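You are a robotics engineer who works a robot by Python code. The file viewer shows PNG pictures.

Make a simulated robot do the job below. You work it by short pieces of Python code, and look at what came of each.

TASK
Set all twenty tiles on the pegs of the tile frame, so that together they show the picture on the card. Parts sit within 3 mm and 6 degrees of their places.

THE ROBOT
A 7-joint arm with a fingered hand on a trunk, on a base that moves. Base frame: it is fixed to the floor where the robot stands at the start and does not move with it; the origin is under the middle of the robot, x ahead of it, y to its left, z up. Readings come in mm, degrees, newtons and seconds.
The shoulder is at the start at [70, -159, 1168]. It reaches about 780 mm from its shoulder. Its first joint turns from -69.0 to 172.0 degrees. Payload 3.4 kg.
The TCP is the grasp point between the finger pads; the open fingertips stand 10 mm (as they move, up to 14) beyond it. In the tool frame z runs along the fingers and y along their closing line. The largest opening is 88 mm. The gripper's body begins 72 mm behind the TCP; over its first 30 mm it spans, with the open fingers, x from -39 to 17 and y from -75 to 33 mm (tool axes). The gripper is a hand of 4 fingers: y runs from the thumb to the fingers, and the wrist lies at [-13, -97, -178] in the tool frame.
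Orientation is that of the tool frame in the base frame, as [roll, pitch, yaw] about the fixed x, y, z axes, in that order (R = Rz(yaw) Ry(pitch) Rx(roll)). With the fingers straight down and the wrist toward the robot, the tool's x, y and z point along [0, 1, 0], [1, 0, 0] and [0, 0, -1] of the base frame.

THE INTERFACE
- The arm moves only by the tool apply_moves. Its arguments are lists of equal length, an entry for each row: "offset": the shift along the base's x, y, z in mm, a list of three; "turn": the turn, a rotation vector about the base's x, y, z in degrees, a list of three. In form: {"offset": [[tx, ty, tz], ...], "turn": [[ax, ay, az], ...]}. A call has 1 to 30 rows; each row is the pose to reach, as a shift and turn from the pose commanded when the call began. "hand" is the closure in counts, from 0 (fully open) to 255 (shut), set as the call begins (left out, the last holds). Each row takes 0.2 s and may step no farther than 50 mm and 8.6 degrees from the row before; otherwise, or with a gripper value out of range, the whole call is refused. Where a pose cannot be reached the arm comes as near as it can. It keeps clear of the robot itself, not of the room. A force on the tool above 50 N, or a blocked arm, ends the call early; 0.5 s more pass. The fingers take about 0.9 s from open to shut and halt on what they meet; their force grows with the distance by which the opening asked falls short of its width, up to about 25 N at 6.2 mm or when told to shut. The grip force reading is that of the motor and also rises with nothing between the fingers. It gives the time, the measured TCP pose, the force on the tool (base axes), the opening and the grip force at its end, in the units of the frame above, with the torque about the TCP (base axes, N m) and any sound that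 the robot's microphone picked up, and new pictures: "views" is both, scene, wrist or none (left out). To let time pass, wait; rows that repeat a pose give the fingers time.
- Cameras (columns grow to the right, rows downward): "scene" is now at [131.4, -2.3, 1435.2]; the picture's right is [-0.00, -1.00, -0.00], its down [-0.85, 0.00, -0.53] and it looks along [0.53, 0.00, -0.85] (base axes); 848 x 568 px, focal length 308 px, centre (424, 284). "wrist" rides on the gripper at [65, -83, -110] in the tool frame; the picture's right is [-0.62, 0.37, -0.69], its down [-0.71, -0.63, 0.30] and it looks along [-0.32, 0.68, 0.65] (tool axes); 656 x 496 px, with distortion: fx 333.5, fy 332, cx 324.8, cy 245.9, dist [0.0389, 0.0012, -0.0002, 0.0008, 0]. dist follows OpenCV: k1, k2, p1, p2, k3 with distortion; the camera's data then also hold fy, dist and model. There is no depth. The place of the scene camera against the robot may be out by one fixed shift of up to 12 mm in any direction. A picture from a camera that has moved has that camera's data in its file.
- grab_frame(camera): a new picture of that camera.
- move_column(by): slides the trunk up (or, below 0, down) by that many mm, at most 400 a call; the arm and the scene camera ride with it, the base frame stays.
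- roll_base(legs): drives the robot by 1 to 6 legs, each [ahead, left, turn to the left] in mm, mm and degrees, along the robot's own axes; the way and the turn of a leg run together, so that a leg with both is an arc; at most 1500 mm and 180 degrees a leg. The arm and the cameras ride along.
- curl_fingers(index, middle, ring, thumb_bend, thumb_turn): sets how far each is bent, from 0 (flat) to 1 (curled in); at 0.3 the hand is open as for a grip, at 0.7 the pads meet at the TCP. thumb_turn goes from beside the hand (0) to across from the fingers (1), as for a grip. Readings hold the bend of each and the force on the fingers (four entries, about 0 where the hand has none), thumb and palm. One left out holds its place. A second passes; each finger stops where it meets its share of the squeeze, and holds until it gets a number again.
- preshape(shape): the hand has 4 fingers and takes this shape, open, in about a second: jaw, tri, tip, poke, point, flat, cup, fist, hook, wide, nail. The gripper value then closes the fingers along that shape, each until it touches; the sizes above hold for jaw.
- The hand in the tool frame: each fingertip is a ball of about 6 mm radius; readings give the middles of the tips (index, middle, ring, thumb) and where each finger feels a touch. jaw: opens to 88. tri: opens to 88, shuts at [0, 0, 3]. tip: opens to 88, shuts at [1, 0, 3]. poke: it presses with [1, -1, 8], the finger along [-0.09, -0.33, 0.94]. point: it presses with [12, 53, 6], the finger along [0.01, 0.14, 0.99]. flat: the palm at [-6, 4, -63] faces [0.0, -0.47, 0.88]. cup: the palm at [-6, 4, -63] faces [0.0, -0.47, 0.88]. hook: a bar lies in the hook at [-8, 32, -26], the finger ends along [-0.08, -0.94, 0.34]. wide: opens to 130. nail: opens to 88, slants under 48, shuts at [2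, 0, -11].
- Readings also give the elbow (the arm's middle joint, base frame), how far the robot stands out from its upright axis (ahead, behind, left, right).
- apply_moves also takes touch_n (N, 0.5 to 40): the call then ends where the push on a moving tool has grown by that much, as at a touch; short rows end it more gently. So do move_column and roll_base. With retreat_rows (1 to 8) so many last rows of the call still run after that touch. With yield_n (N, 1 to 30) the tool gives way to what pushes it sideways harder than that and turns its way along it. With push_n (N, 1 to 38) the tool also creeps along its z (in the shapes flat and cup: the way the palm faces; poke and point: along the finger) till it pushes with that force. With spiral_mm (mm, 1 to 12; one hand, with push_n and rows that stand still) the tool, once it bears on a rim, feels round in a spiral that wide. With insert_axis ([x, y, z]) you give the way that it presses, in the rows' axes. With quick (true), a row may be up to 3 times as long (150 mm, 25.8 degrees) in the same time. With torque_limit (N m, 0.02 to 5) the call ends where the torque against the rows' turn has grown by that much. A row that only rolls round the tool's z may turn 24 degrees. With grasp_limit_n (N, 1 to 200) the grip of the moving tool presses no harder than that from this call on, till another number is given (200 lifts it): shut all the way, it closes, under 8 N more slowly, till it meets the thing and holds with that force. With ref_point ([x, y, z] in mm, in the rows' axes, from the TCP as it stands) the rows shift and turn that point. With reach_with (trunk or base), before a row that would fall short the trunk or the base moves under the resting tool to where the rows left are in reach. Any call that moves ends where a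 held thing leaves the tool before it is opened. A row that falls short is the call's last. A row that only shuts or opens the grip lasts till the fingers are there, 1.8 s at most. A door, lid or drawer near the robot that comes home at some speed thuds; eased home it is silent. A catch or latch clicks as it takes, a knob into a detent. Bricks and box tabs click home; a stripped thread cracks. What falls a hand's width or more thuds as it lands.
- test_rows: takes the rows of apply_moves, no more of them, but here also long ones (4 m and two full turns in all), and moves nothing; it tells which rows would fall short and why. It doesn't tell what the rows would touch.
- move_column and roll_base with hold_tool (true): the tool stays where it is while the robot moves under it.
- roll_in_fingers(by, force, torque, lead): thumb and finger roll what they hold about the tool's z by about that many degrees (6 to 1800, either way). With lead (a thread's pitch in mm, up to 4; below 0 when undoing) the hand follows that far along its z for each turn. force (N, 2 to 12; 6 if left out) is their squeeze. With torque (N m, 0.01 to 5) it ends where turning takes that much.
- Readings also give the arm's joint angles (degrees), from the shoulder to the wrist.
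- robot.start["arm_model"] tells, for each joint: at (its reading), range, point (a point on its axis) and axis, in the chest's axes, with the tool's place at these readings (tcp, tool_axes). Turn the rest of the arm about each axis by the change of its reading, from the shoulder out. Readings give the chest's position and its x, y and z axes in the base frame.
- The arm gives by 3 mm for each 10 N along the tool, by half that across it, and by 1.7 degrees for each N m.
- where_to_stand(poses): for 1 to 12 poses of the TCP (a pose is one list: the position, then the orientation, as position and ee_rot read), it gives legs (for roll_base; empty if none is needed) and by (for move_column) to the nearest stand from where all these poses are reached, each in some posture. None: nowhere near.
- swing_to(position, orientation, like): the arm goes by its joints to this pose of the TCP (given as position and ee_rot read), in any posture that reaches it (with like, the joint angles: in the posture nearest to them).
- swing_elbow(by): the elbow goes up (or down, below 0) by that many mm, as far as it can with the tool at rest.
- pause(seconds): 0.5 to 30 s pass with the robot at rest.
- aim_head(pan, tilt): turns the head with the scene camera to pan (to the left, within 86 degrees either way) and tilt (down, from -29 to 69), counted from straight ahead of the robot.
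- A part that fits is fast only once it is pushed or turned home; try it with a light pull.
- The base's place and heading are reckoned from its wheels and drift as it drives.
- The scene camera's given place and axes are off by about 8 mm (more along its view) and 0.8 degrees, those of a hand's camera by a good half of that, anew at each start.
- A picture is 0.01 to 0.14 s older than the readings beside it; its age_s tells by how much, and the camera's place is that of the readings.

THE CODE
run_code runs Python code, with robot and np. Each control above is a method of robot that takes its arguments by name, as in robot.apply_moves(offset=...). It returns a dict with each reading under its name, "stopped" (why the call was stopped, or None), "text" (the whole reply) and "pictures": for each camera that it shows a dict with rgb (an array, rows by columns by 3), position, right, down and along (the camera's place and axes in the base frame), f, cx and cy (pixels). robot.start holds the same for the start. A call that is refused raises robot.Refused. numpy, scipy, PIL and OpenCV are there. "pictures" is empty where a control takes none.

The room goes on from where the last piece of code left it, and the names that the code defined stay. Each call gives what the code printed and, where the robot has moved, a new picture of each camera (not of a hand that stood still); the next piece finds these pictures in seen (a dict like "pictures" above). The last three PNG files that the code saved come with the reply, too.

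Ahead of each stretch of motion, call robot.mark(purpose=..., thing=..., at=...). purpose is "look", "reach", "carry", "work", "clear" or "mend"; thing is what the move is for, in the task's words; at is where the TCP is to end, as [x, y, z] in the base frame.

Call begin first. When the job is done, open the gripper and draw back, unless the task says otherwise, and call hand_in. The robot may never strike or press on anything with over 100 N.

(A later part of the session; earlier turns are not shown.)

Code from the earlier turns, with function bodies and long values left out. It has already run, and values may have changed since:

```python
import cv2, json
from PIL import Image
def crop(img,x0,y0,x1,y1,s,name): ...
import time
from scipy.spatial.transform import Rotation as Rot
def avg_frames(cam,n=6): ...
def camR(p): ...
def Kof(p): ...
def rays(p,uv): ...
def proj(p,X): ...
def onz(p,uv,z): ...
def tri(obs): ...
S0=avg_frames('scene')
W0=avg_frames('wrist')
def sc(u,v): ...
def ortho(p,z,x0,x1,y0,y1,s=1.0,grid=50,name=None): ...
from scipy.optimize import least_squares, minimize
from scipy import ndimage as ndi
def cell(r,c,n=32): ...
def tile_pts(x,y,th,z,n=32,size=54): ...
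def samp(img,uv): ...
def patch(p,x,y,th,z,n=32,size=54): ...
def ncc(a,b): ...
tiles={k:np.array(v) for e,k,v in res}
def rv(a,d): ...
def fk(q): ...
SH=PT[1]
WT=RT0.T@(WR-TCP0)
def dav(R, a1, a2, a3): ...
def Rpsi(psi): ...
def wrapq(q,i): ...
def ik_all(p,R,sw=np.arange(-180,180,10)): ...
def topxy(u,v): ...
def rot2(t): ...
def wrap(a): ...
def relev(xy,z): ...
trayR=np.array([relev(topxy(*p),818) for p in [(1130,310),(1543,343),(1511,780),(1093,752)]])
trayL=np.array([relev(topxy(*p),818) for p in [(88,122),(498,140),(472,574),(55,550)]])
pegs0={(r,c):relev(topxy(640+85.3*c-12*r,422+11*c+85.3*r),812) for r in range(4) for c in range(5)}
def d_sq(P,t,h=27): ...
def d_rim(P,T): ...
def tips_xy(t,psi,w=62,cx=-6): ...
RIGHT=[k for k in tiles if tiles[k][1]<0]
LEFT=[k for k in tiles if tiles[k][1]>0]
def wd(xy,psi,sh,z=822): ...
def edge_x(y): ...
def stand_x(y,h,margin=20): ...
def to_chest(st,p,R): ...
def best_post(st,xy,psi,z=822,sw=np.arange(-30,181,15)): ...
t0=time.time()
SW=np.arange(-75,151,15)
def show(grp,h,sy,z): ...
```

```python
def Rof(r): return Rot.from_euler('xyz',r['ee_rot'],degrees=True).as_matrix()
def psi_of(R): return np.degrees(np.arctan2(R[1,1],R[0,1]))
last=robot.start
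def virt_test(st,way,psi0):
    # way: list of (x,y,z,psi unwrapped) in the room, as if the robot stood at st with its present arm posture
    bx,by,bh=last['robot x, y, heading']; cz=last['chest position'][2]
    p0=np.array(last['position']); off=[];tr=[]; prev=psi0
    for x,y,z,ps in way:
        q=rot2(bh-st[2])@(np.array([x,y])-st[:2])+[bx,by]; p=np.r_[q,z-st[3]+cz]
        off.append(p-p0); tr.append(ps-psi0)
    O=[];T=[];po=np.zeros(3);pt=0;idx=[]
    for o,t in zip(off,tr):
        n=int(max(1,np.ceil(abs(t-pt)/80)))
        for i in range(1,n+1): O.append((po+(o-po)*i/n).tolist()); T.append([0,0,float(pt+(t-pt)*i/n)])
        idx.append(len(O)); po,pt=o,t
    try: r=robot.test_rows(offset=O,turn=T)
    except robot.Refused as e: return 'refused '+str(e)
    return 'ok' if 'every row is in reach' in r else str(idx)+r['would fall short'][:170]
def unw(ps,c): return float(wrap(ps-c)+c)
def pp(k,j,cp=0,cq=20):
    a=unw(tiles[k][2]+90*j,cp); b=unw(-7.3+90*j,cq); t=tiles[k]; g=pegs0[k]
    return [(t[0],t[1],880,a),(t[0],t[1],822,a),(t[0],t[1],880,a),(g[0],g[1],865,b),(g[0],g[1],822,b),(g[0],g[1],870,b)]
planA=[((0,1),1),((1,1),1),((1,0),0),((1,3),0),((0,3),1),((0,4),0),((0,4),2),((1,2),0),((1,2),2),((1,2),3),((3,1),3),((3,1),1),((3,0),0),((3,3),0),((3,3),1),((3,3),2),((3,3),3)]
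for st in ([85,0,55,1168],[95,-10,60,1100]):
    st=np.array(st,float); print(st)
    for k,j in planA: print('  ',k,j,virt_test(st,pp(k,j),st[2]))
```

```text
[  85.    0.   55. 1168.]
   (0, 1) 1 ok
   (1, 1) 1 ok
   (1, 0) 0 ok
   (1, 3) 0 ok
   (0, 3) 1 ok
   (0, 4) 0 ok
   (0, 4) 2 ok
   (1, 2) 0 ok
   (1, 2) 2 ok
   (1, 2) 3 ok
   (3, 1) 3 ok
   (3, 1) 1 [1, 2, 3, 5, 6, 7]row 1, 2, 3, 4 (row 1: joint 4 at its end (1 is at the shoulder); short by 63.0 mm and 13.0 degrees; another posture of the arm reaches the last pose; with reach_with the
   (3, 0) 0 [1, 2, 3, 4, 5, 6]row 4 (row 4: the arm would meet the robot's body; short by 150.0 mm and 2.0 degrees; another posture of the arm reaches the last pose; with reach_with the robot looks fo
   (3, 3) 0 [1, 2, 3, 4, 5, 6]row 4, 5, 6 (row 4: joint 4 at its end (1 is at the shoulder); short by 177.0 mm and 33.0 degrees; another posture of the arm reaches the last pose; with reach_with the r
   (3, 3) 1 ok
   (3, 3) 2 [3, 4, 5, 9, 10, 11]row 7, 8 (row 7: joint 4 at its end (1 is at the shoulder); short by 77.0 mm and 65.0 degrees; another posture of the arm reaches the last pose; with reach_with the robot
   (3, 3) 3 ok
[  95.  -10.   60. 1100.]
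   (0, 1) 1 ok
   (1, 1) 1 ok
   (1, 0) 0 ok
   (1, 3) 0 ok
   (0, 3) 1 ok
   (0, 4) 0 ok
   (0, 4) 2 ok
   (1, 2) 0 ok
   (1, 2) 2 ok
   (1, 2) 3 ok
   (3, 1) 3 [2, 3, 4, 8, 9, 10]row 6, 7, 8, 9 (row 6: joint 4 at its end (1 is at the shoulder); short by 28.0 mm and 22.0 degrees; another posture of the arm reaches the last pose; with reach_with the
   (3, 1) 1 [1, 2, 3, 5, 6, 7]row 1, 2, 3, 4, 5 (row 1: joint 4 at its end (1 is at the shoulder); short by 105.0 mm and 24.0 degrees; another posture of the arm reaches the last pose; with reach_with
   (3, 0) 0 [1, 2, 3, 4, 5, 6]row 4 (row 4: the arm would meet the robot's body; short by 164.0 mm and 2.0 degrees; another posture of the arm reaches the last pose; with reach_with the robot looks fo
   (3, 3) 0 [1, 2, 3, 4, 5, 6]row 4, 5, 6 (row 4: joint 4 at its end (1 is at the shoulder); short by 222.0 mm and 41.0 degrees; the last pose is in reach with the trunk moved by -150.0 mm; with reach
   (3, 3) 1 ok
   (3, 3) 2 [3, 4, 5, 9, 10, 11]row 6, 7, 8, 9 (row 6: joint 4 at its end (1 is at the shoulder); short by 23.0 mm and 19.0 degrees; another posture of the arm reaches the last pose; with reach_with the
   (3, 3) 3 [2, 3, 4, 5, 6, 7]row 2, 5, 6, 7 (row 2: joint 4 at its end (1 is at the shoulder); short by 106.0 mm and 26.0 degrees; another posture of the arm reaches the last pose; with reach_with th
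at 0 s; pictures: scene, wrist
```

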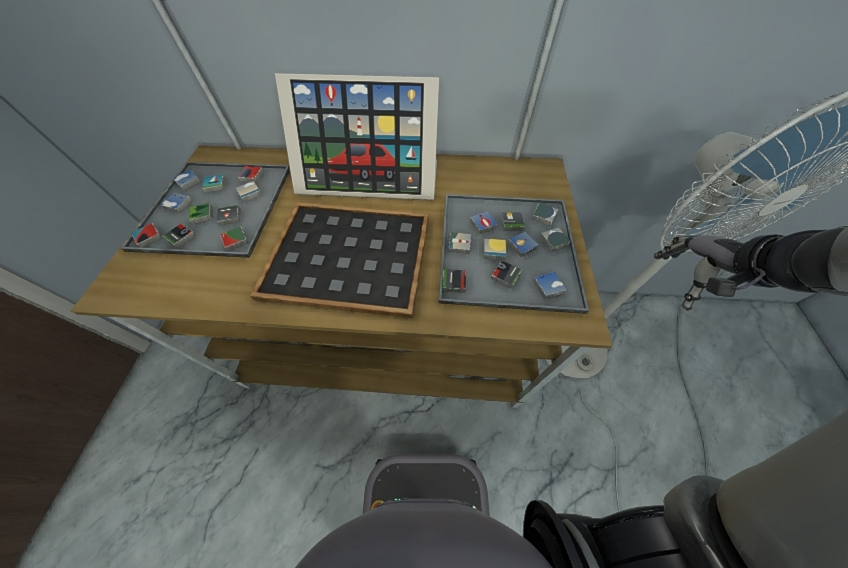

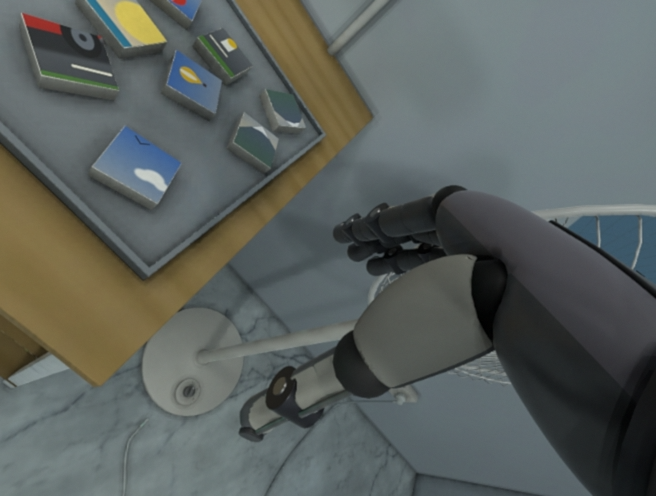

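```python
LOG=[]; VIEWS=[]
def brief(r,keys=('stopped','time','position','ee_rot','contact_force','grip_width','gripper_force','joint angles')):
    print(' | '.join('%s %s'%(k,r.get(k)) for k in keys))
def keep(r):
    global last
    last=r; LOG.append({k:v for k,v in r.items() if k!='pictures'}); return r
def snap(tag,cam='wrist',n=4):
    p=avg_frames(cam,n); p['tag']=tag; p['cam']=cam; p['tcp']=np.array(last['position']); p['Rt']=Rof(last); p['base']=np.array(last['robot x, y, heading']); p['tips']=np.array(last['fingertips']); VIEWS.append(p); return p
S0.update(tag='start',cam='scene'); W0.update(tag='start',cam='wrist',tcp=np.array(robot.start['position']),Rt=Rof(robot.start),tips=np.array(robot.start['fingertips']))
robot.mark(purpose='reach',thing='tiles in the right tray',at=[675,110,1002])
r=keep(robot.roll_base(legs=[[78.4,-40.8,55]])); print(r['text'])
r=keep(robot.aim_head(pan=-52,tilt=52))
W1=snap('A0'); S1=snap('A0','scene')
print({k:v for k,v in W1.items() if k!='rgb'})
```

```text
time: 3.0
position: [677.5, 94.9, 1002.0]
ee_rot: [-180.0, -0.1, 143.5]
contact_force: [-0.2, 0.2, -0.6]
wrist_torque: [-0.01, -0.02, 0.0]
grip_width: 87.6
gripper_force: 0.0
shape: jaw
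bend: [0.3, 0.3, 0.3, 0.3, 0.97]
finger forces: [0.0, 0.1, 0.0, 0.0, 0.1, 0.1]
fingertips: [[4.9, 49.3, 1.7], [-8.9, 50.1, 3.0], [-22.7, 49.5, -0.2], [0.2, -50.2, 0.8]]
joint angles: [154.3, 19.8, -42.7, 109.5, -107.5, 30.8, 72.5]
elbow: [424.3, 2.1, 1390.8]
trunk travel left (down, up): [-791.0, 49.0]
robot x, y, heading: [83.4, 0.3, 53.4]
stands out: [492.0, 258.0, 262.0, 482.0]
chest position: [87.2, -2.3, 1167.5]
chest axes: [[0.5931, 0.8051, 0.0], [-0.8051, 0.5931, 0.0014], [0.0011, -0.0009, 1.0]]
head pan, tilt: [-0.1, 57.9]
{'position': array([ 576.7,   66. , 1111.3]), 'right': array([ 0.7193, -0.074 ,  0.6907]), 'down': array([ 0.1987, -0.9309, -0.3067]), 'along': array([ 0.6656,  0.3579, -0.6548]), 'f': 333.5, 'cx': 324.8, 'cy': 245.9, 'fy': 332.0, 'dist': array([ 0.0389,  0.0012, -0.0002,  0.0008,  0.    ]), 'model': 'radial', 'age_s': 0.035, 'tag': 'A0', 'cam': 'wrist', 'tcp': array([ 677.7,   95. , 1001.9]), 'Rt': array([[-8.03855636e-01,  5.94822787e-01, -1.40299418e-03],
       [ 5.94821881e-01,  8.03856861e-01,  1.03816108e-03],
       [ 1.74532837e-03, -1.22514845e-16, -9.99998477e-01]]), 'base': array([83.4,  0.3, 53.4]), 'tips': array([[  4.9,  49.3,   1.7],
       [ -8.9,  50.1,   3. ],
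       [-22.7,  49.5,  -0.2],
       [  0.2, -50.2,   0.8]])}
at 5 s; pictures: scene, wrist
```

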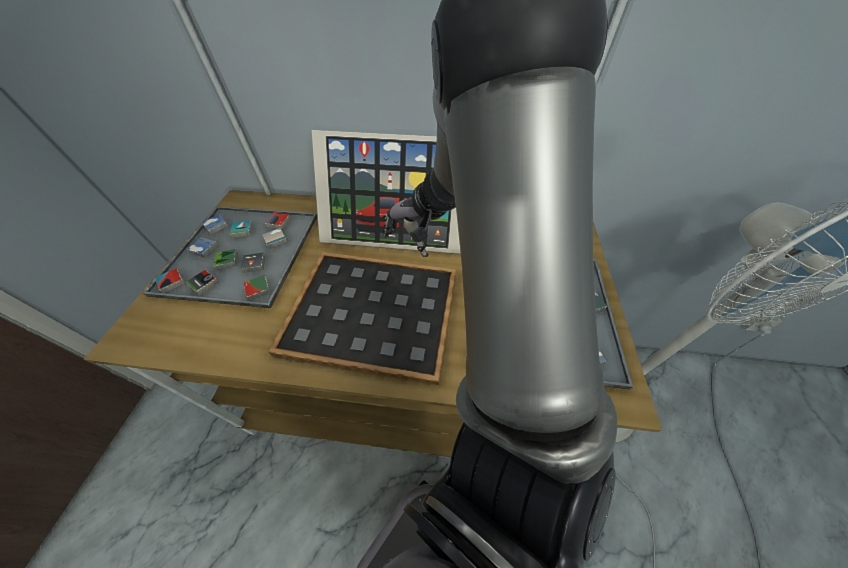

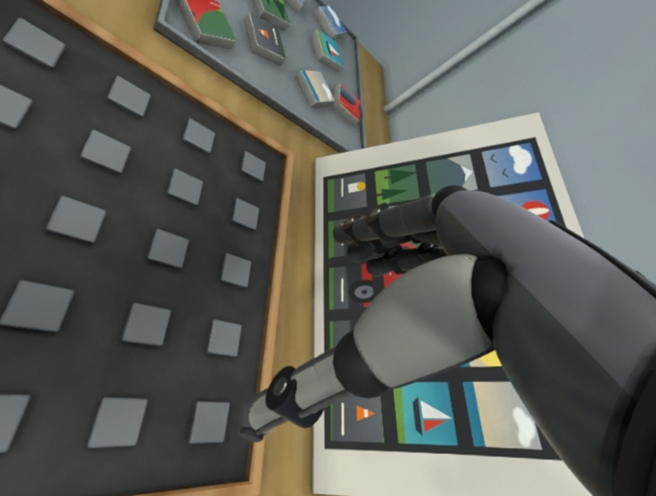

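```python
W1=snap('A0',n=10); VIEWS.pop(0)
g=lambda im:np.clip((im/255.)**0.7*300,0,255).astype(np.uint8)
crop(g(W1['rgb']),0,0,300,250,4,'a.png'); crop(g(W1['rgb']),0,250,300,496,4,'b.png'); crop(g(W1['rgb']),220,170,480,460,4,'c.png')
```

```text
at 5 s; pictures: a.png, b.png, c.png
```

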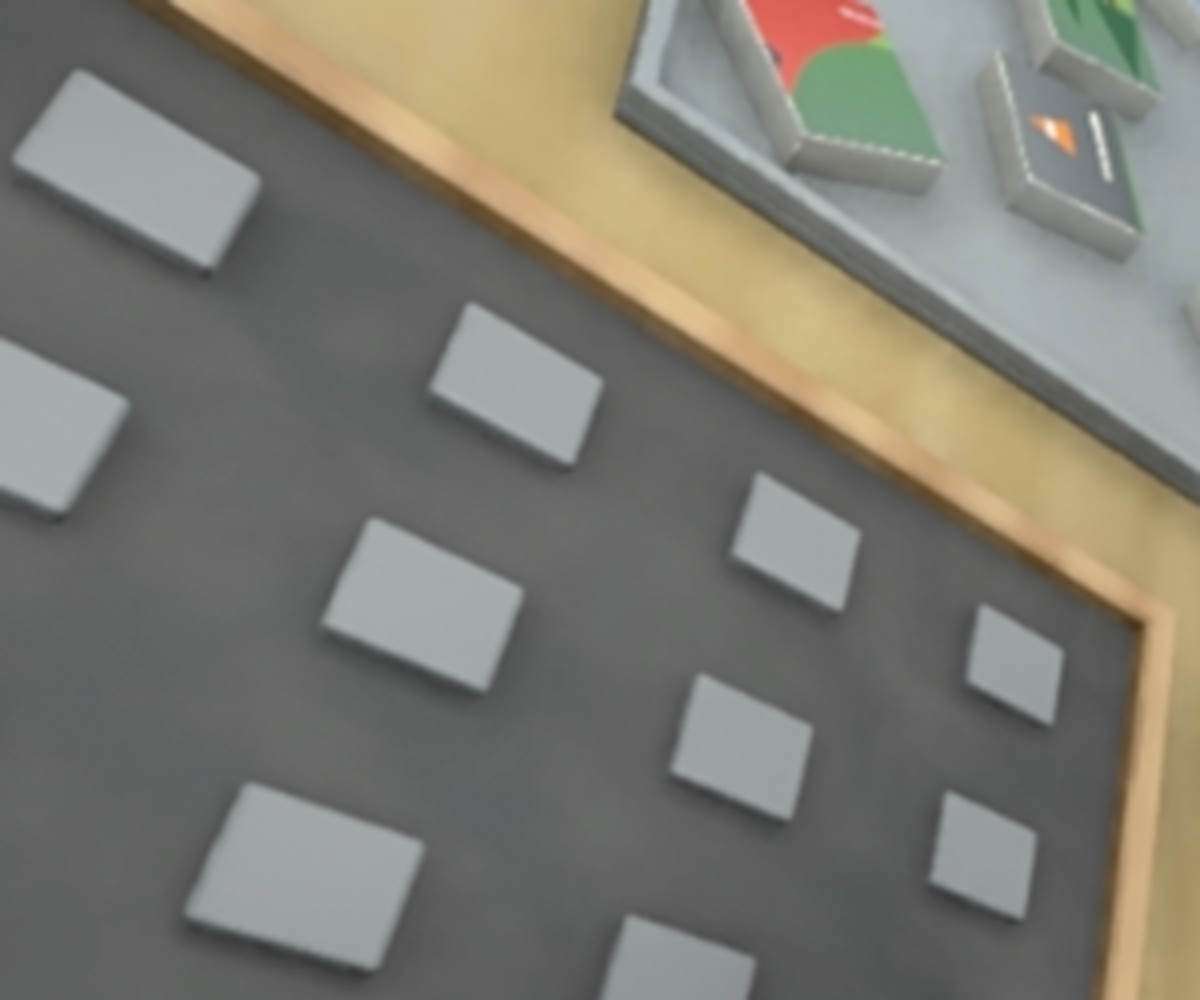

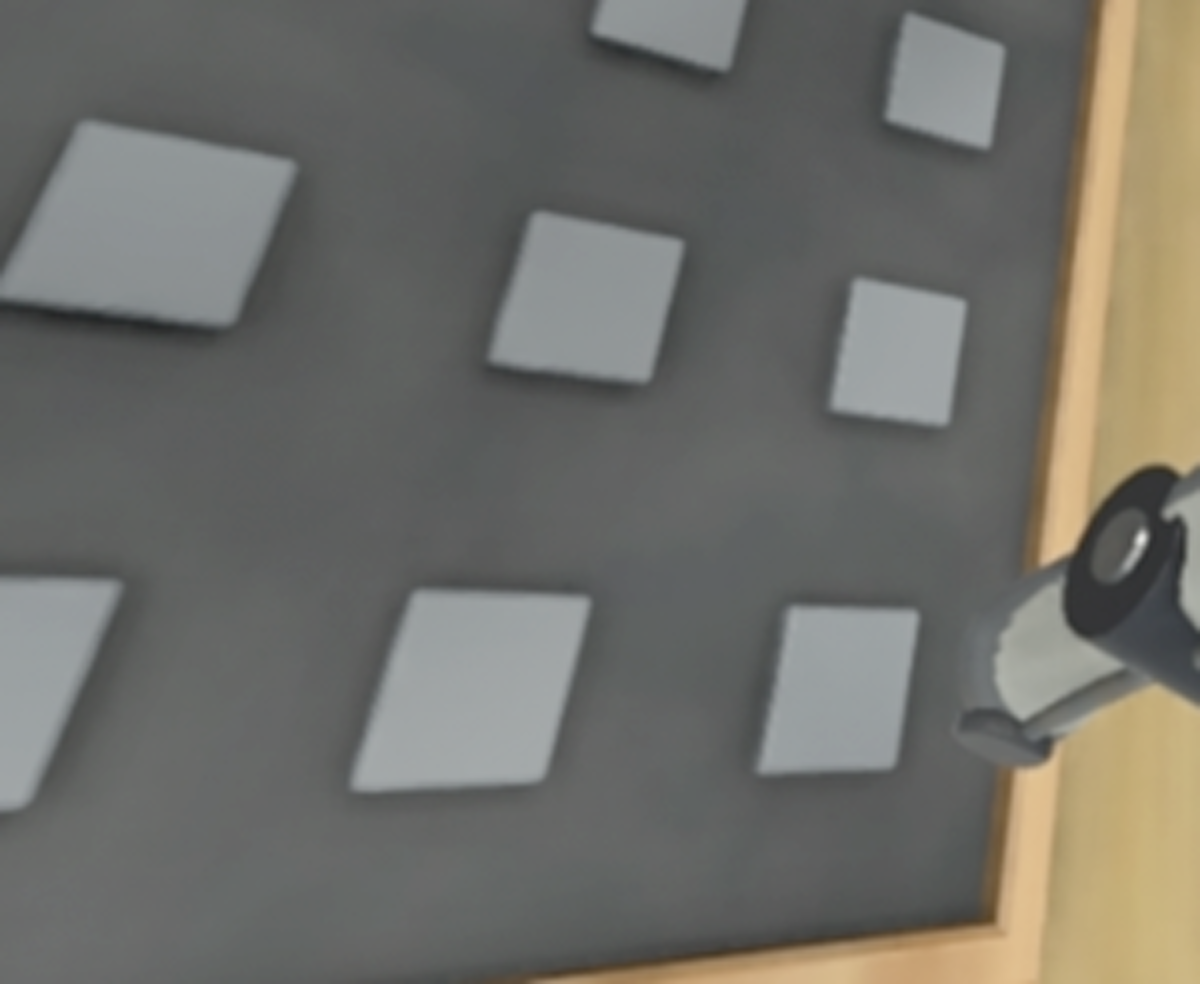

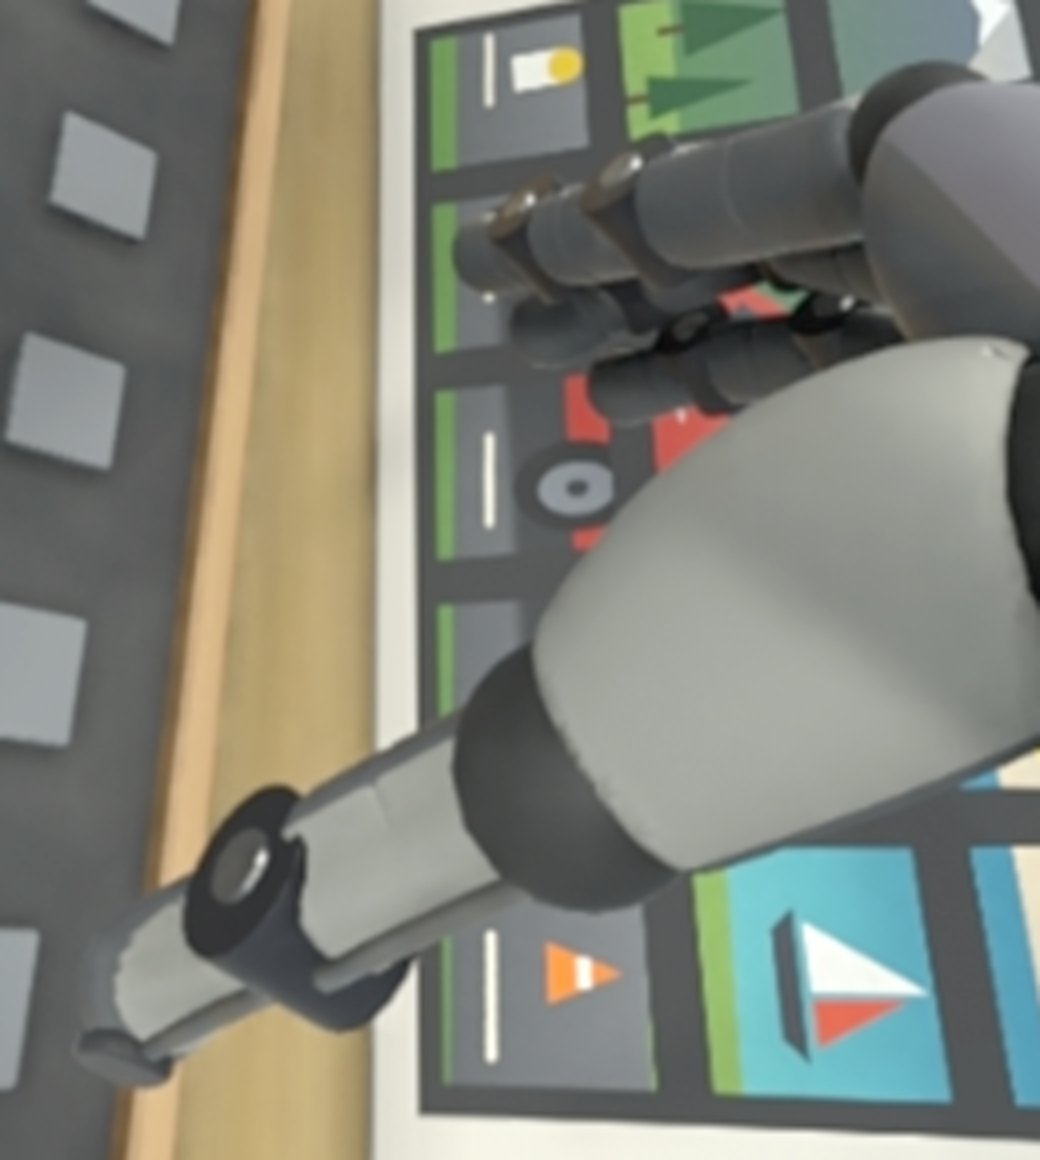

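```python
def corr(p,he):
    q=dict(p); Rc=camR(p); U,_,Vt=np.linalg.svd(Rc); Rc=U@Vt
    Rn=Rc@Rot.from_rotvec(np.radians(he[3:6])).as_matrix()
    q['position']=p['position']+Rc@he[:3]; q['right'],q['down'],q['along']=Rn.T; return q
def sq_corners(x,y,th,z,size):
    h=size/2; L=np.array([[h,h],[h,-h],[-h,-h],[-h,h]])@rot2(th).T+[x,y]; return np.c_[L,np.full(4,z)]
def peg_xy(F,k,pitch): return np.array(F[:2])+rot2(F[2])@np.array([(1.5-k[0])*pitch,(2-k[1])*pitch])
HANDPOLY=np.array([(656,170),(500,185),(440,178),(325,215),(325,280),(350,300),(325,345),(225,395),(232,452),(320,440),(400,402),(495,365),(590,496),(656,496)],np.int32)
def mask_of(p,poly=None):
    m=np.zeros(p['rgb'].shape[:2],np.uint8)
    if p['cam']=='wrist': cv2.fillPoly(m,[HANDPOLY if poly is None else poly],1)
    m[:4]=1;m[-4:]=1;m[:,:4]=1;m[:,-4:]=1
    return m
def fimg(p):
    if 'fl' not in p: p['fl']=p['rgb'].astype(np.float32)
    return p['fl']
def edge_obs(p,cam,A,B,w=3.0,mode='any',trim=0.12,step=2.0,mask=None,ctr=None,thr=4):
    # samples along the 3D segment A-B; returns t, measured pixel, normal (pointing away from ctr), strength
    e=proj(cam,[A,B]); cc=(np.array([A,B])-cam['position'])@camR(cam)
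    if cc[:,2].min()<20 or np.abs(cc[:,:2]/cc[:,2:]).max()>2.2: return None
    n=int(np.clip(np.linalg.norm(e[1]-e[0])*(1-2*trim)/step,3,60)); t=np.linspace(trim,1-trim,n)
    P=A+np.outer(t,B-A); uv=proj(cam,P); d=proj(cam,P+(B-A)*0.01)-uv; d/=np.linalg.norm(d,axis=1)[:,None]; nn=np.c_[-d[:,1],d[:,0]]
    if ctr is not None and (nn*(uv-proj(cam,ctr))).sum()<0: nn=-nn
    H,W=p['rgb'].shape[:2]; ok=(uv[:,0]>4)&(uv[:,0]<W-5)&(uv[:,1]>4)&(uv[:,1]<H-5)
    if mask is not None: ok&=mask[np.clip(uv[:,1].round().astype(int),0,H-1),np.clip(uv[:,0].round().astype(int),0,W-1)]==0
    if ok.sum()<3: return None
    t,uv,d,nn=t[ok],uv[ok],d[ok],nn[ok]
    s=np.arange(-w-1.5,w+1.51,0.25); prof=0
    for a in(-1,0,1):
        G=uv[:,None,:]+s[None,:,None]*nn[:,None,:]+a*d[:,None,:]
        prof=prof+cv2.remap(fimg(p),G[...,0].astype(np.float32),G[...,1].astype(np.float32),cv2.INTER_CUBIC,borderMode=cv2.BORDER_REPLICATE)/3
    gr=ndi.gaussian_filter1d(prof,2.4,axis=1,order=1,mode='nearest')*4
    g=np.linalg.norm(gr,axis=2)/1.732 if mode=='any' else (-gr.mean(2) if mode=='dark_out' else gr.mean(2))
    gi=g[:,5:-5]; i=gi.argmax(1); r=np.arange(len(i)); good=(i>0)&(i<gi.shape[1]-1)&(gi[r,i]>thr); i=i+5
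    a,b,c=g[r,i-1],g[r,i],g[r,i+1]; den=a-2*b+c; den[den>-1e-9]=-1e-9; off=s[i]+0.25*np.clip(0.5*(a-c)/den,-1,1)
    if good.sum()<3: return None
    return t[good],(uv+off[:,None]*nn)[good],nn[good],b[good]
def peg_obs(p,cam,F,z,pitch,size,w,skip=(),mask=None):
    O=[]
    for k in pegs0:
        if k in skip: continue
        xy=peg_xy(F,k,pitch); C=sq_corners(*xy,F[2],z,size); U=np.array([[1,1],[1,-1],[-1,-1],[-1,1]])*.5
        for i in range(4):
            o=edge_obs(p,cam,C[i],C[(i+1)%4],w,'dark_out',mask=mask,ctr=np.r_[xy,z],trim=.18)
            if o is None: continue
            t,uv,nn,st=o; L=U[i]+np.outer(t,U[(i+1)%4]-U[i])
            O.append(np.c_[np.tile([1.5-k[0],2-k[1]],(len(t),1)),L,uv,nn])
    return np.vstack(O) if O else np.zeros((0,8))
def peg_res(cam,O,F,z,pitch,size,bias=0):
    xy=(O[:,:2]*pitch+O[:,2:4]*size)@rot2(F[2]).T+F[:2]
    return ((proj(cam,np.c_[xy,np.full(len(O),z)])-O[:,4:6])*O[:,6:8]).sum(1)+bias
def draw_sq(im,cam,C,s,org,col=(255,0,255)):
    for i in range(len(C)):
        P=C[i]+np.outer(np.linspace(0,1,8),C[(i+1)%len(C)]-C[i]); cc=(P-cam['position'])@camR(cam)
        if cc[:,2].min()<20 or np.abs(cc[:,:2]/cc[:,2:]).max()>2.2: continue
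        uv=((proj(cam,P)-org+.5)*s-.5)*16
        cv2.polylines(im,[uv.round().astype(np.int32)],False,col,1,cv2.LINE_AA,4)
def big(p,box,s): 
    x0,y0,x1,y1=box; return cv2.resize(np.ascontiguousarray(g(p['rgb'])[y0:y1,x0:x1]),None,fx=s,fy=s,interpolation=cv2.INTER_CUBIC)
# first guess from peg centres in W1
cen={(3,0):(34,42),(2,0):(129,96),(1,0):(199,135),(0,0):(253,165),(2,1):(106,151),(1,1):(185,186),(0,1):(245,213),(2,2):(76,219),(1,2):(168,247),(0,2):(236,270),(2,3):(37,306),(1,3):(147,324),(0,3):(224,338),(1,4):(117,422),(0,4):(209,422)}
def f(v): 
    cam=corr(W1,np.r_[0,0,0,v[4:7]]); return np.r_[np.concatenate([proj(cam,np.r_[peg_xy(v[:3],k,66),v[3]])[0]-u for k,u in cen.items()]),v[4:7]/0.5]
o=least_squares(f,[615,185,-7,812,0,0,0]); v=np.r_[o.x,30,0]; print(o.x.round(2),np.abs(o.fun).max())
for w in(3,2,1.5):
    cam=corr(W1,np.r_[0,0,0,v[4:7]]); O=peg_obs(W1,cam,v[:3],v[3],66,v[7],w,mask=mask_of(W1))
    o=least_squares(lambda v:np.r_[peg_res(corr(W1,np.r_[0,0,0,v[4:7]]),O,v[:3],v[3],66,v[7],v[8]),v[4:7]/0.5],v,loss='cauchy',f_scale=0.4); v=o.x
    print(v.round(2),len(O),np.std(o.fun).round(3))
im=big(W1,(0,0,330,496),3)
for k in pegs0: draw_sq(im,cam,sq_corners(*peg_xy(v[:3],k,66),v[2],v[3],v[7]),3,(0,0))
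Image.fromarray(im).save('a.png'); FIT1=v
```

```text
[ 6.3914e+02  1.8270e+02 -8.5200e+00  8.2588e+02 -1.0000e-01 -2.4000e-01
  1.0000e-02] 1.059597814505878
[ 6.4094e+02  1.8228e+02 -8.5100e+00  8.2583e+02 -2.0000e-01 -1.0000e-01
 -8.0000e-02  2.8650e+01 -5.0000e-02] 698 0.145
[ 6.4089e+02  1.8231e+02 -8.5100e+00  8.2582e+02 -1.9000e-01 -1.1000e-01
 -7.0000e-02  2.8660e+01 -5.0000e-02] 683 0.143
[ 6.4089e+02  1.8231e+02 -8.5100e+00  8.2582e+02 -1.9000e-01 -1.1000e-01
 -8.0000e-02  2.8660e+01 -5.0000e-02] 683 0.143
at 5 s; pictures: a.png
```

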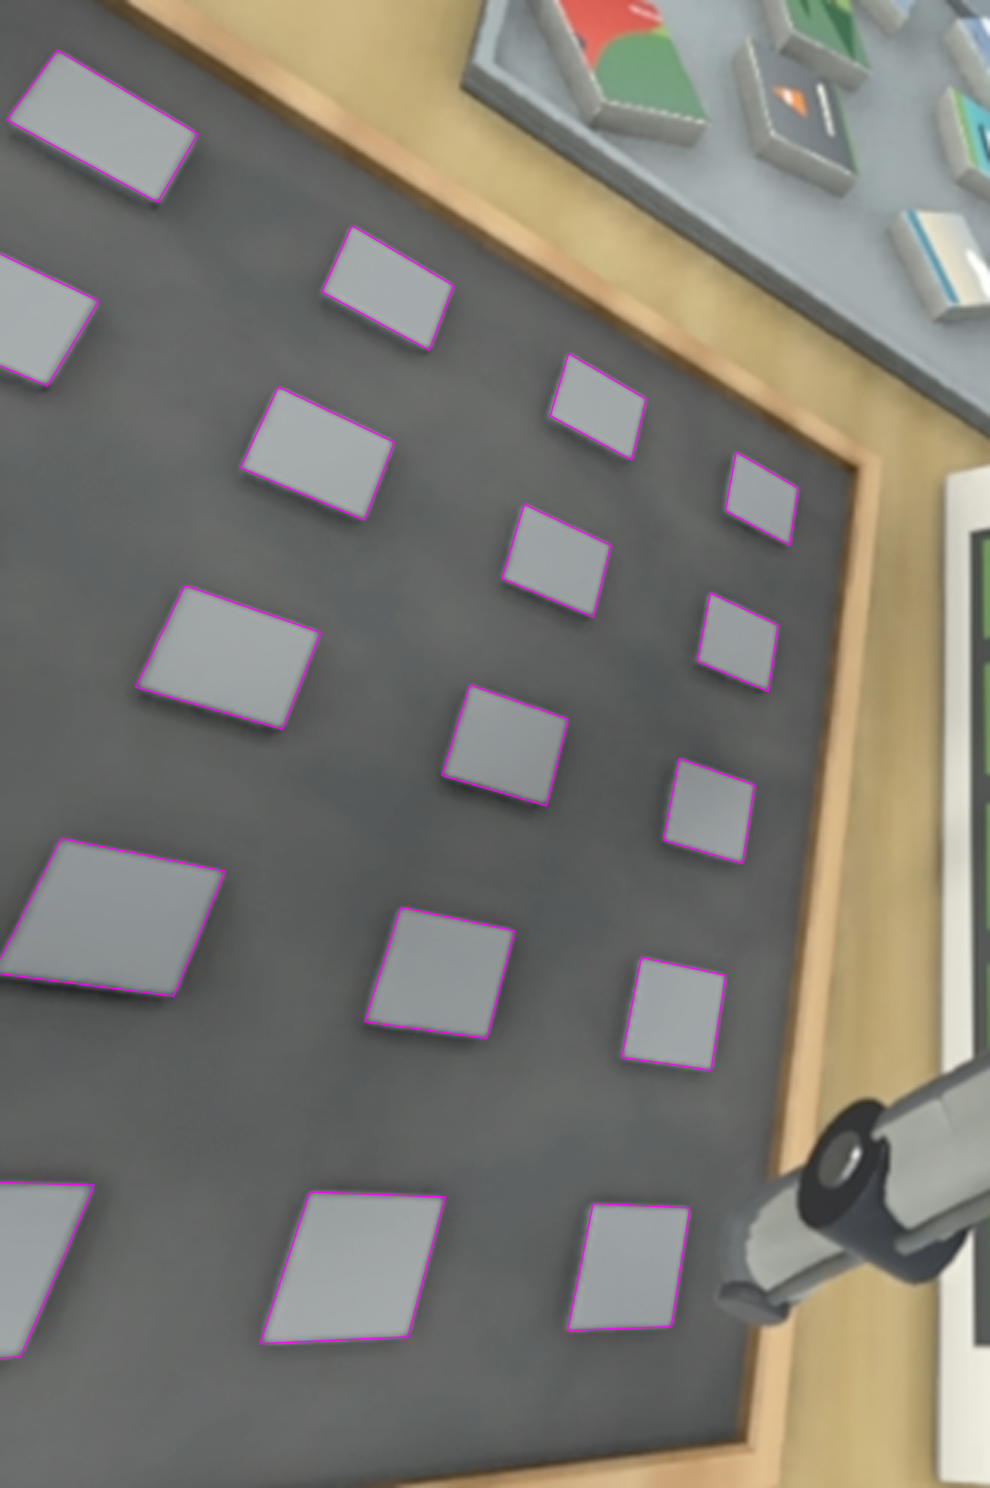

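```python
def draw_tips(im,p,cam,s,org,rad=6):
    for t in p['tips']:
        X=p['tcp']+p['Rt']@t; d=X-cam['position']; D=np.linalg.norm(d); d/=D
        a=np.cross(d,[0,0,1]);a/=np.linalg.norm(a);b=np.cross(d,a); an=np.linspace(0,2*np.pi,40)
        uv=((proj(cam,X+rad*(np.outer(np.cos(an),a)+np.outer(np.sin(an),b)))-org+.5)*s-.5)*16
        cv2.polylines(im,[uv.round().astype(np.int32)],True,(255,0,255),1,cv2.LINE_AA,4)
he=np.r_[0,0,0,FIT1[4:7]]
a=big(W0,(225,350,335,460),8); draw_tips(a,W0,corr(W0,he),8,(225,350))
b=big(W0,(315,185,425,295),8); draw_tips(b,W0,corr(W0,he),8,(315,185))
Image.fromarray(np.hstack([a,b])).save('a.png')
for p in(W0,W1): print(p['Rt'].T@(p['position']-p['tcp']), (p['Rt'].T@camR(p)).round(4).tolist())
```

```text
[  64.69084068  -82.9        -109.28725969] [[-0.6193, -0.7152, -0.3241], [0.3687, -0.6293, 0.6842], [-0.6933, 0.3043, 0.6533]]
[  64.13052364  -83.38895042 -109.28823763] [[-0.621, -0.714, -0.3233], [0.3684, -0.6301, 0.6836], [-0.6918, 0.3055, 0.6542]]
at 5 s; pictures: a.png
```

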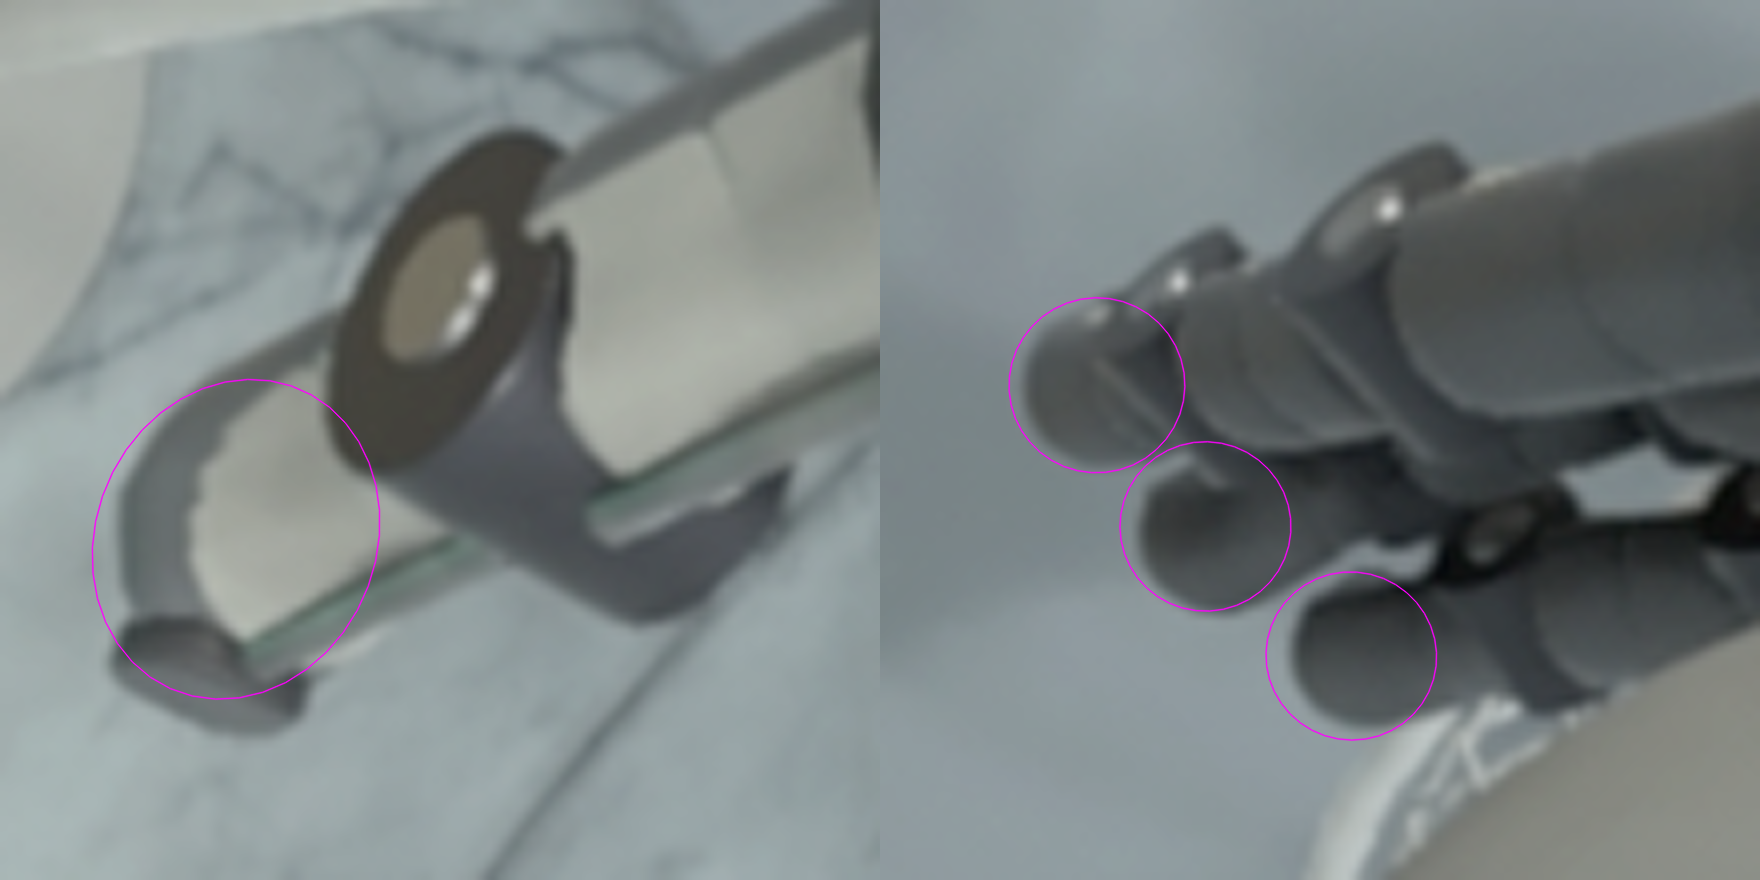

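```python
def cur():
    R=Rof(last); return np.array(last['position']),R,float(psi_of(R))
def rows_for(P,PS):
    p0,R0,ps0=cur(); tilt=Rot.from_matrix(Rpsi(ps0)@R0.T); n=len(P); O=[];T=[]
    for i,(p,ps) in enumerate(zip(P,PS)):
        Rr=Rot.from_rotvec([0,0,np.radians(ps-ps0)])*Rot.from_rotvec(tilt.as_rotvec()*min(1,(i+1)/min(n,3)))
        O.append((np.array(p)-p0).round(2).tolist()); T.append(np.degrees(Rr.as_rotvec()).round(3).tolist())
    return O,T
def prof(n,ramp=2.5):
    i=np.arange(n)+.5; v=np.minimum(1,np.minimum(i,n-i)/ramp); return np.cumsum(v)/v.sum()
def sstep(x): x=np.clip(x,0,1); return x*x*(3-2*x)
def shoulder():
    return np.array(last['chest position'])+np.array(last['chest axes']).T@SH
def travel(target,dpsi,lift=(),cruise=None,bow=(0,0),vmax=42,wmax=8.2,start=None):
    p0,R0,ps0=cur() if start is None else start; target=np.array(target,float); P=[p0+[0,0,l] for l in lift]; PS=[ps0]*len(lift); ps=P[-1] if P else p0
    for n in range(3,60):
        h=prof(n); Q=ps+np.outer(h,target-ps); Q[:,:2]+=np.outer(4*h*(1-h),bow)
        if cruise is not None:
            u=(np.arange(n)+1)/n; e=min(.5,3.5/n); Q[:,2]=cruise+(ps[2]-cruise)*(1-np.sin(np.pi/2*np.clip(u/e,0,1)))+(target[2]-cruise)*sstep((u-(1-e))/e)
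        if np.linalg.norm(np.diff(np.vstack([ps,Q]),axis=0),axis=1).max()<=vmax and np.abs(np.diff(np.r_[0,h])*dpsi).max()<=wmax: break
    return np.array(P+list(Q)),np.array(PS+list(ps0+h*dpsi))
def check(P,PS):
    O,T=rows_for(P,PS)
    if len(O)>30:
        ix=np.unique(np.linspace(0,len(O)-1,30).round().astype(int)); O=[O[i] for i in ix];T=[T[i] for i in ix]
    r=robot.test_rows(offset=O,turn=T); return 'ok' if 'every row is in reach' in r else r['would fall short']
def run(P,PS,test=True,**kw):
    if test:
        c=check(P,PS)
        if c!='ok': raise RuntimeError(c)
    O,T=rows_for(P,PS); assert len(O)<=30,len(O)
    r=keep(robot.apply_moves(offset=O,turn=T,**kw)); brief(r)
    if 'sound' in r['text'] or 'heard' in r['text']: print(r['text'])
    return r
robot.mark(purpose='reach',thing='tile with the red balloon',at=[735,-165,835])
p0,R0,ps0=cur()
P,PS=travel([690,-30,945],5-ps0)
r=run(P,PS,hand=50); print(r['fingertips'])
W2=snap('A1',n=6)
```

```text
stopped None | time 7.8 | position [689.1, -28.7, 944.5] | ee_rot [-179.8, -0.2, 95.1] | contact_force [0.4, 0.3, -0.2] | grip_width 73.6 | gripper_force 0.0 | joint angles [144.0, 19.3, -52.6, 118.8, -50.7, 21.9, 56.0]
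[[4.8, 40.3, 4.2], [-9.1, 41.2, 3.1], [-22.7, 41.8, 0.0], [-0.3, -40.7, 2.6]]
at 8 s; pictures: scene, wrist
```

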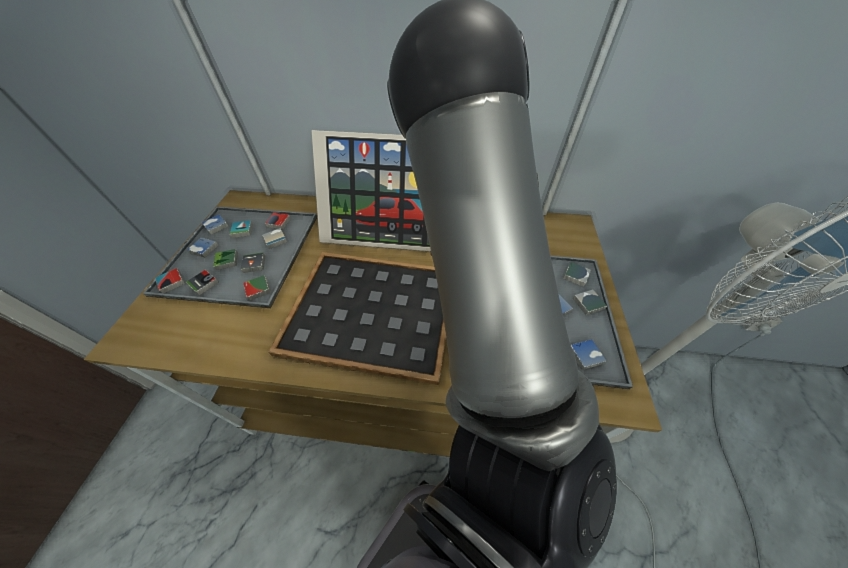

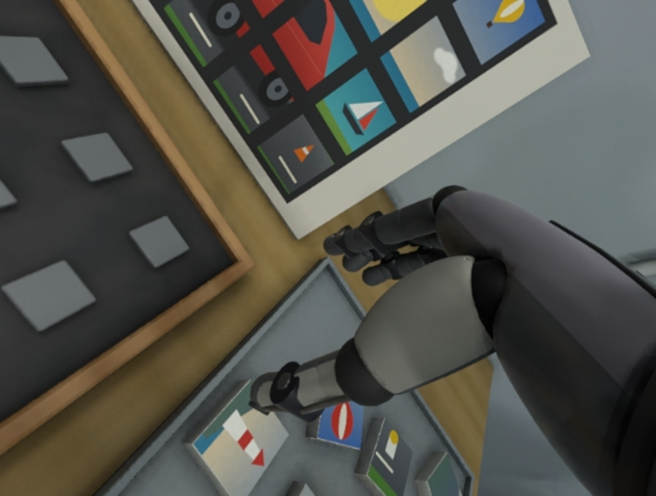

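```python
def hand_mask(p,held=None):
    m=np.zeros(p['rgb'].shape[:2],np.uint8)
    if p['cam']=='wrist':
        cv2.fillPoly(m,[np.array([(656,255),(500,190),(455,180),(430,190),(400,260),(360,305),(333,345),(338,385),(370,410),(400,398),(495,360),(590,496),(656,496)],np.int32)],1)
        cam=corr(p,HE); T=p['tcp']+p['tips']@p['Rt'].T; uv=proj(cam,T); D=np.linalg.norm(T-cam['position'],axis=1)
        for i,(b,rb) in enumerate([((445,212),24),((445,240),22),((445,265),20),((362,366),36)]):
            r0=333*(8.5 if i<3 else 11)/D[i]
            for s in np.linspace(0,1,25): cv2.circle(m,tuple(np.round(uv[i]+(np.array(b)-uv[i])*s).astype(int).tolist()),int(r0+(rb-r0)*min(1,s*2.5)+2),1,-1)
        if held is not None:
            cv2.fillConvexPoly(m,cv2.convexHull(proj(cam,held).round().astype(np.int32)),1); m=cv2.dilate(m,np.ones((5,5),np.uint8))
    m[:4]=1;m[-4:]=1;m[:,:4]=1;m[:,-4:]=1
    return m
HE=np.r_[0,0,0,FIT1[4:7]]
def vcam(p,he,d):
    q=corr(p,he); R=Rot.from_rotvec(np.radians(d[3:6])).as_matrix(); c=p['tcp']
    q['position']=c+R@(q['position']-c)+d[:3]
    for k in('right','down','along'): q[k]=R@q[k]
    return q
cen2={(0,2):(28,62),(0,3):(97,157),(0,4):(159,241),(1,4):(48,295)}
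def f(v): return np.concatenate([proj(corr(W2,HE),np.r_[peg_xy(v[:3],k,66),v[3]])[0]-u for k,u in cen2.items()])
o=least_squares(f,FIT1[:4]); print(o.x.round(2),np.abs(o.fun).max()); v2=o.x
for w in (4,2,1.5):
    O2=peg_obs(W2,corr(W2,HE),v2[:3],v2[3],66,28.66,w,mask=hand_mask(W2))
    o=least_squares(lambda v:peg_res(corr(W2,HE),O2,v[:3],v[3],66,28.66),v2,loss='cauchy',f_scale=.4); v2=o.x
print(v2.round(2),np.std(o.fun),FIT1[:4].round(2))
W1['pegO']=O; W2['pegO']=O2
def f(v):
    he=v[:6];F=v[6:9];z,pit,sz=v[9:12]; R=[he[:3]/3,he[3:]/0.35]
    for i,p in enumerate((W1,W2)):
        d=v[12+6*i:18+6*i]; R+=[peg_res(vcam(p,he,d),p['pegO'],F,z,pit,sz)/0.5,d[:3]/0.25,d[3:]/0.07]
    return np.concatenate(R)
o=least_squares(f,np.r_[HE,FIT1[:4],66,28.66,np.zeros(12)]); sd=np.sqrt(np.diag(np.linalg.inv(o.jac.T@o.jac)))
np.set_printoptions(suppress=True,linewidth=160); print(o.x.round(2)); print(sd.round(2))
```

```text
[641.72 181.26  -8.95 822.31] 1.0362954355228453
[641.21 180.32  -8.38 824.6 ] 0.10812393346310109 [640.89 182.31  -8.51 825.82]
[ -0.79   0.49  -1.06  -0.14  -0.12  -0.09 640.77 183.83  -8.41 820.35  67.27  29.13   0.    -0.01   0.01  -0.02  -0.     0.06  -0.     0.01  -0.01   0.01
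  -0.01  -0.06]
[2.12 1.11 2.02 0.25 0.13 0.23 1.29 1.46 0.35 3.66 0.52 0.23 0.25 0.25 0.25 0.06 0.06 0.05 0.25 0.25 0.25 0.06 0.07 0.05]
at 8 s; pictures: none, as the robot has not moved
```

```python
HE=o.x[:6].copy(); FR=o.x[6:9].copy(); ZP,PITCH,PSZ=o.x[9:12]
def reg_scene(p,init,skip=(),ws=(2.5,1.5,1.2)):
    d=np.array(init,float)
    for w in ws:
        O=peg_obs(p,corr(p,d),FR,ZP,PITCH,PSZ,w,skip=skip,mask=mask_of(p))
        oo=least_squares(lambda v:np.r_[peg_res(corr(p,v[:6]),O,FR,ZP,PITCH,PSZ,v[6]),v[:3]/60,v[3:6]/4],np.r_[d,0],loss='cauchy',f_scale=.4); d=oo.x[:6]
    print('scene reg',oo.x.round(2),len(O),np.std(oo.fun).round(2)); return d
S0r=dict(S0)
uv0={k:proj(S0,np.r_[pegs0[k],812])[0] for k in pegs0}
oo=least_squares(lambda v:np.r_[np.concatenate([proj(corr(S0,v),np.r_[peg_xy(FR,k,PITCH),ZP])[0]-u for k,u in uv0.items()]),v[:3]/30,v[3:]/2],np.zeros(6))
dS0=reg_scene(S0,oo.x); S0c=corr(S0,dS0)
# tile shape from the start wrist picture
def tile_obs(p,cam,C,w,mask,thr=3):
    O=[];U=np.array([[1,1],[1,-1],[-1,-1],[-1,1]])*.5
    for i in range(4):
        o=edge_obs(p,cam,C[i],C[(i+1)%4],w,'any',mask=mask,ctr=C.mean(0),trim=.08,thr=thr)
        if o is None: continue
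        t,uv,nn,st=o; O.append(np.c_[np.full(len(t),i),st,U[i]+np.outer(t,U[(i+1)%4]-U[i]),uv,nn])
    return np.vstack(O) if O else np.zeros((0,8))
def tile_res(cam,O,t,z,size):
    xy=(O[:,2:4]*size)@rot2(t[2]).T+t[:2]
    return ((proj(cam,np.c_[xy,np.full(len(O),z)])-O[:,4:6])*O[:,6:8]).sum(1)
c0=corr(W0,HE)
pts={(0,3):[(502,502),(725,652),(627,822),(366,670)],(3,3):[(88,52),(412,148),(476,362),(163,298)],(0,4):[(668,342),(705,202),(888,322),(860,458)]}
bot={(0,3):[None,None,(607,838),(357,700)],(3,3):[None,None,(458,402),(155,347)],(0,4):[(648,374),None,None,(840,481)]}
ZT=832
for k in pts:
    P=onz(c0,(np.array(pts[k])+.5)/4-.5,ZT); print(k,np.linalg.norm(P-np.roll(P,1,0),axis=1).round(1))
    for X,b in zip(P,bot[k]):
        if b: 
            uv=(np.array(b)+.5)/4-.5; print('   h',least_squares(lambda h:proj(c0,X-[0,0,h[0]])[0]-uv,[10]).x.round(1))
crop(g(W2['rgb']),150,330,480,496,5,'a.png'); crop(g(W2['rgb']),0,120,300,460,4,'b.png')
```

```text
scene reg [  3.95 -13.07   9.99   0.42   0.28   0.96   0.05] 241 0.13
(0, 3) [53.  51.1 53.5 51.7]
   h [10.6]
   h [11.9]
(3, 3) [50.9 52.2 51.9 51.6]
   h [14.8]
   h [14.9]
(0, 4) [50.5 51.3 51.5 53.2]
   h [13.2]
   h [11.5]
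at 8 s; pictures: a.png, b.png
```

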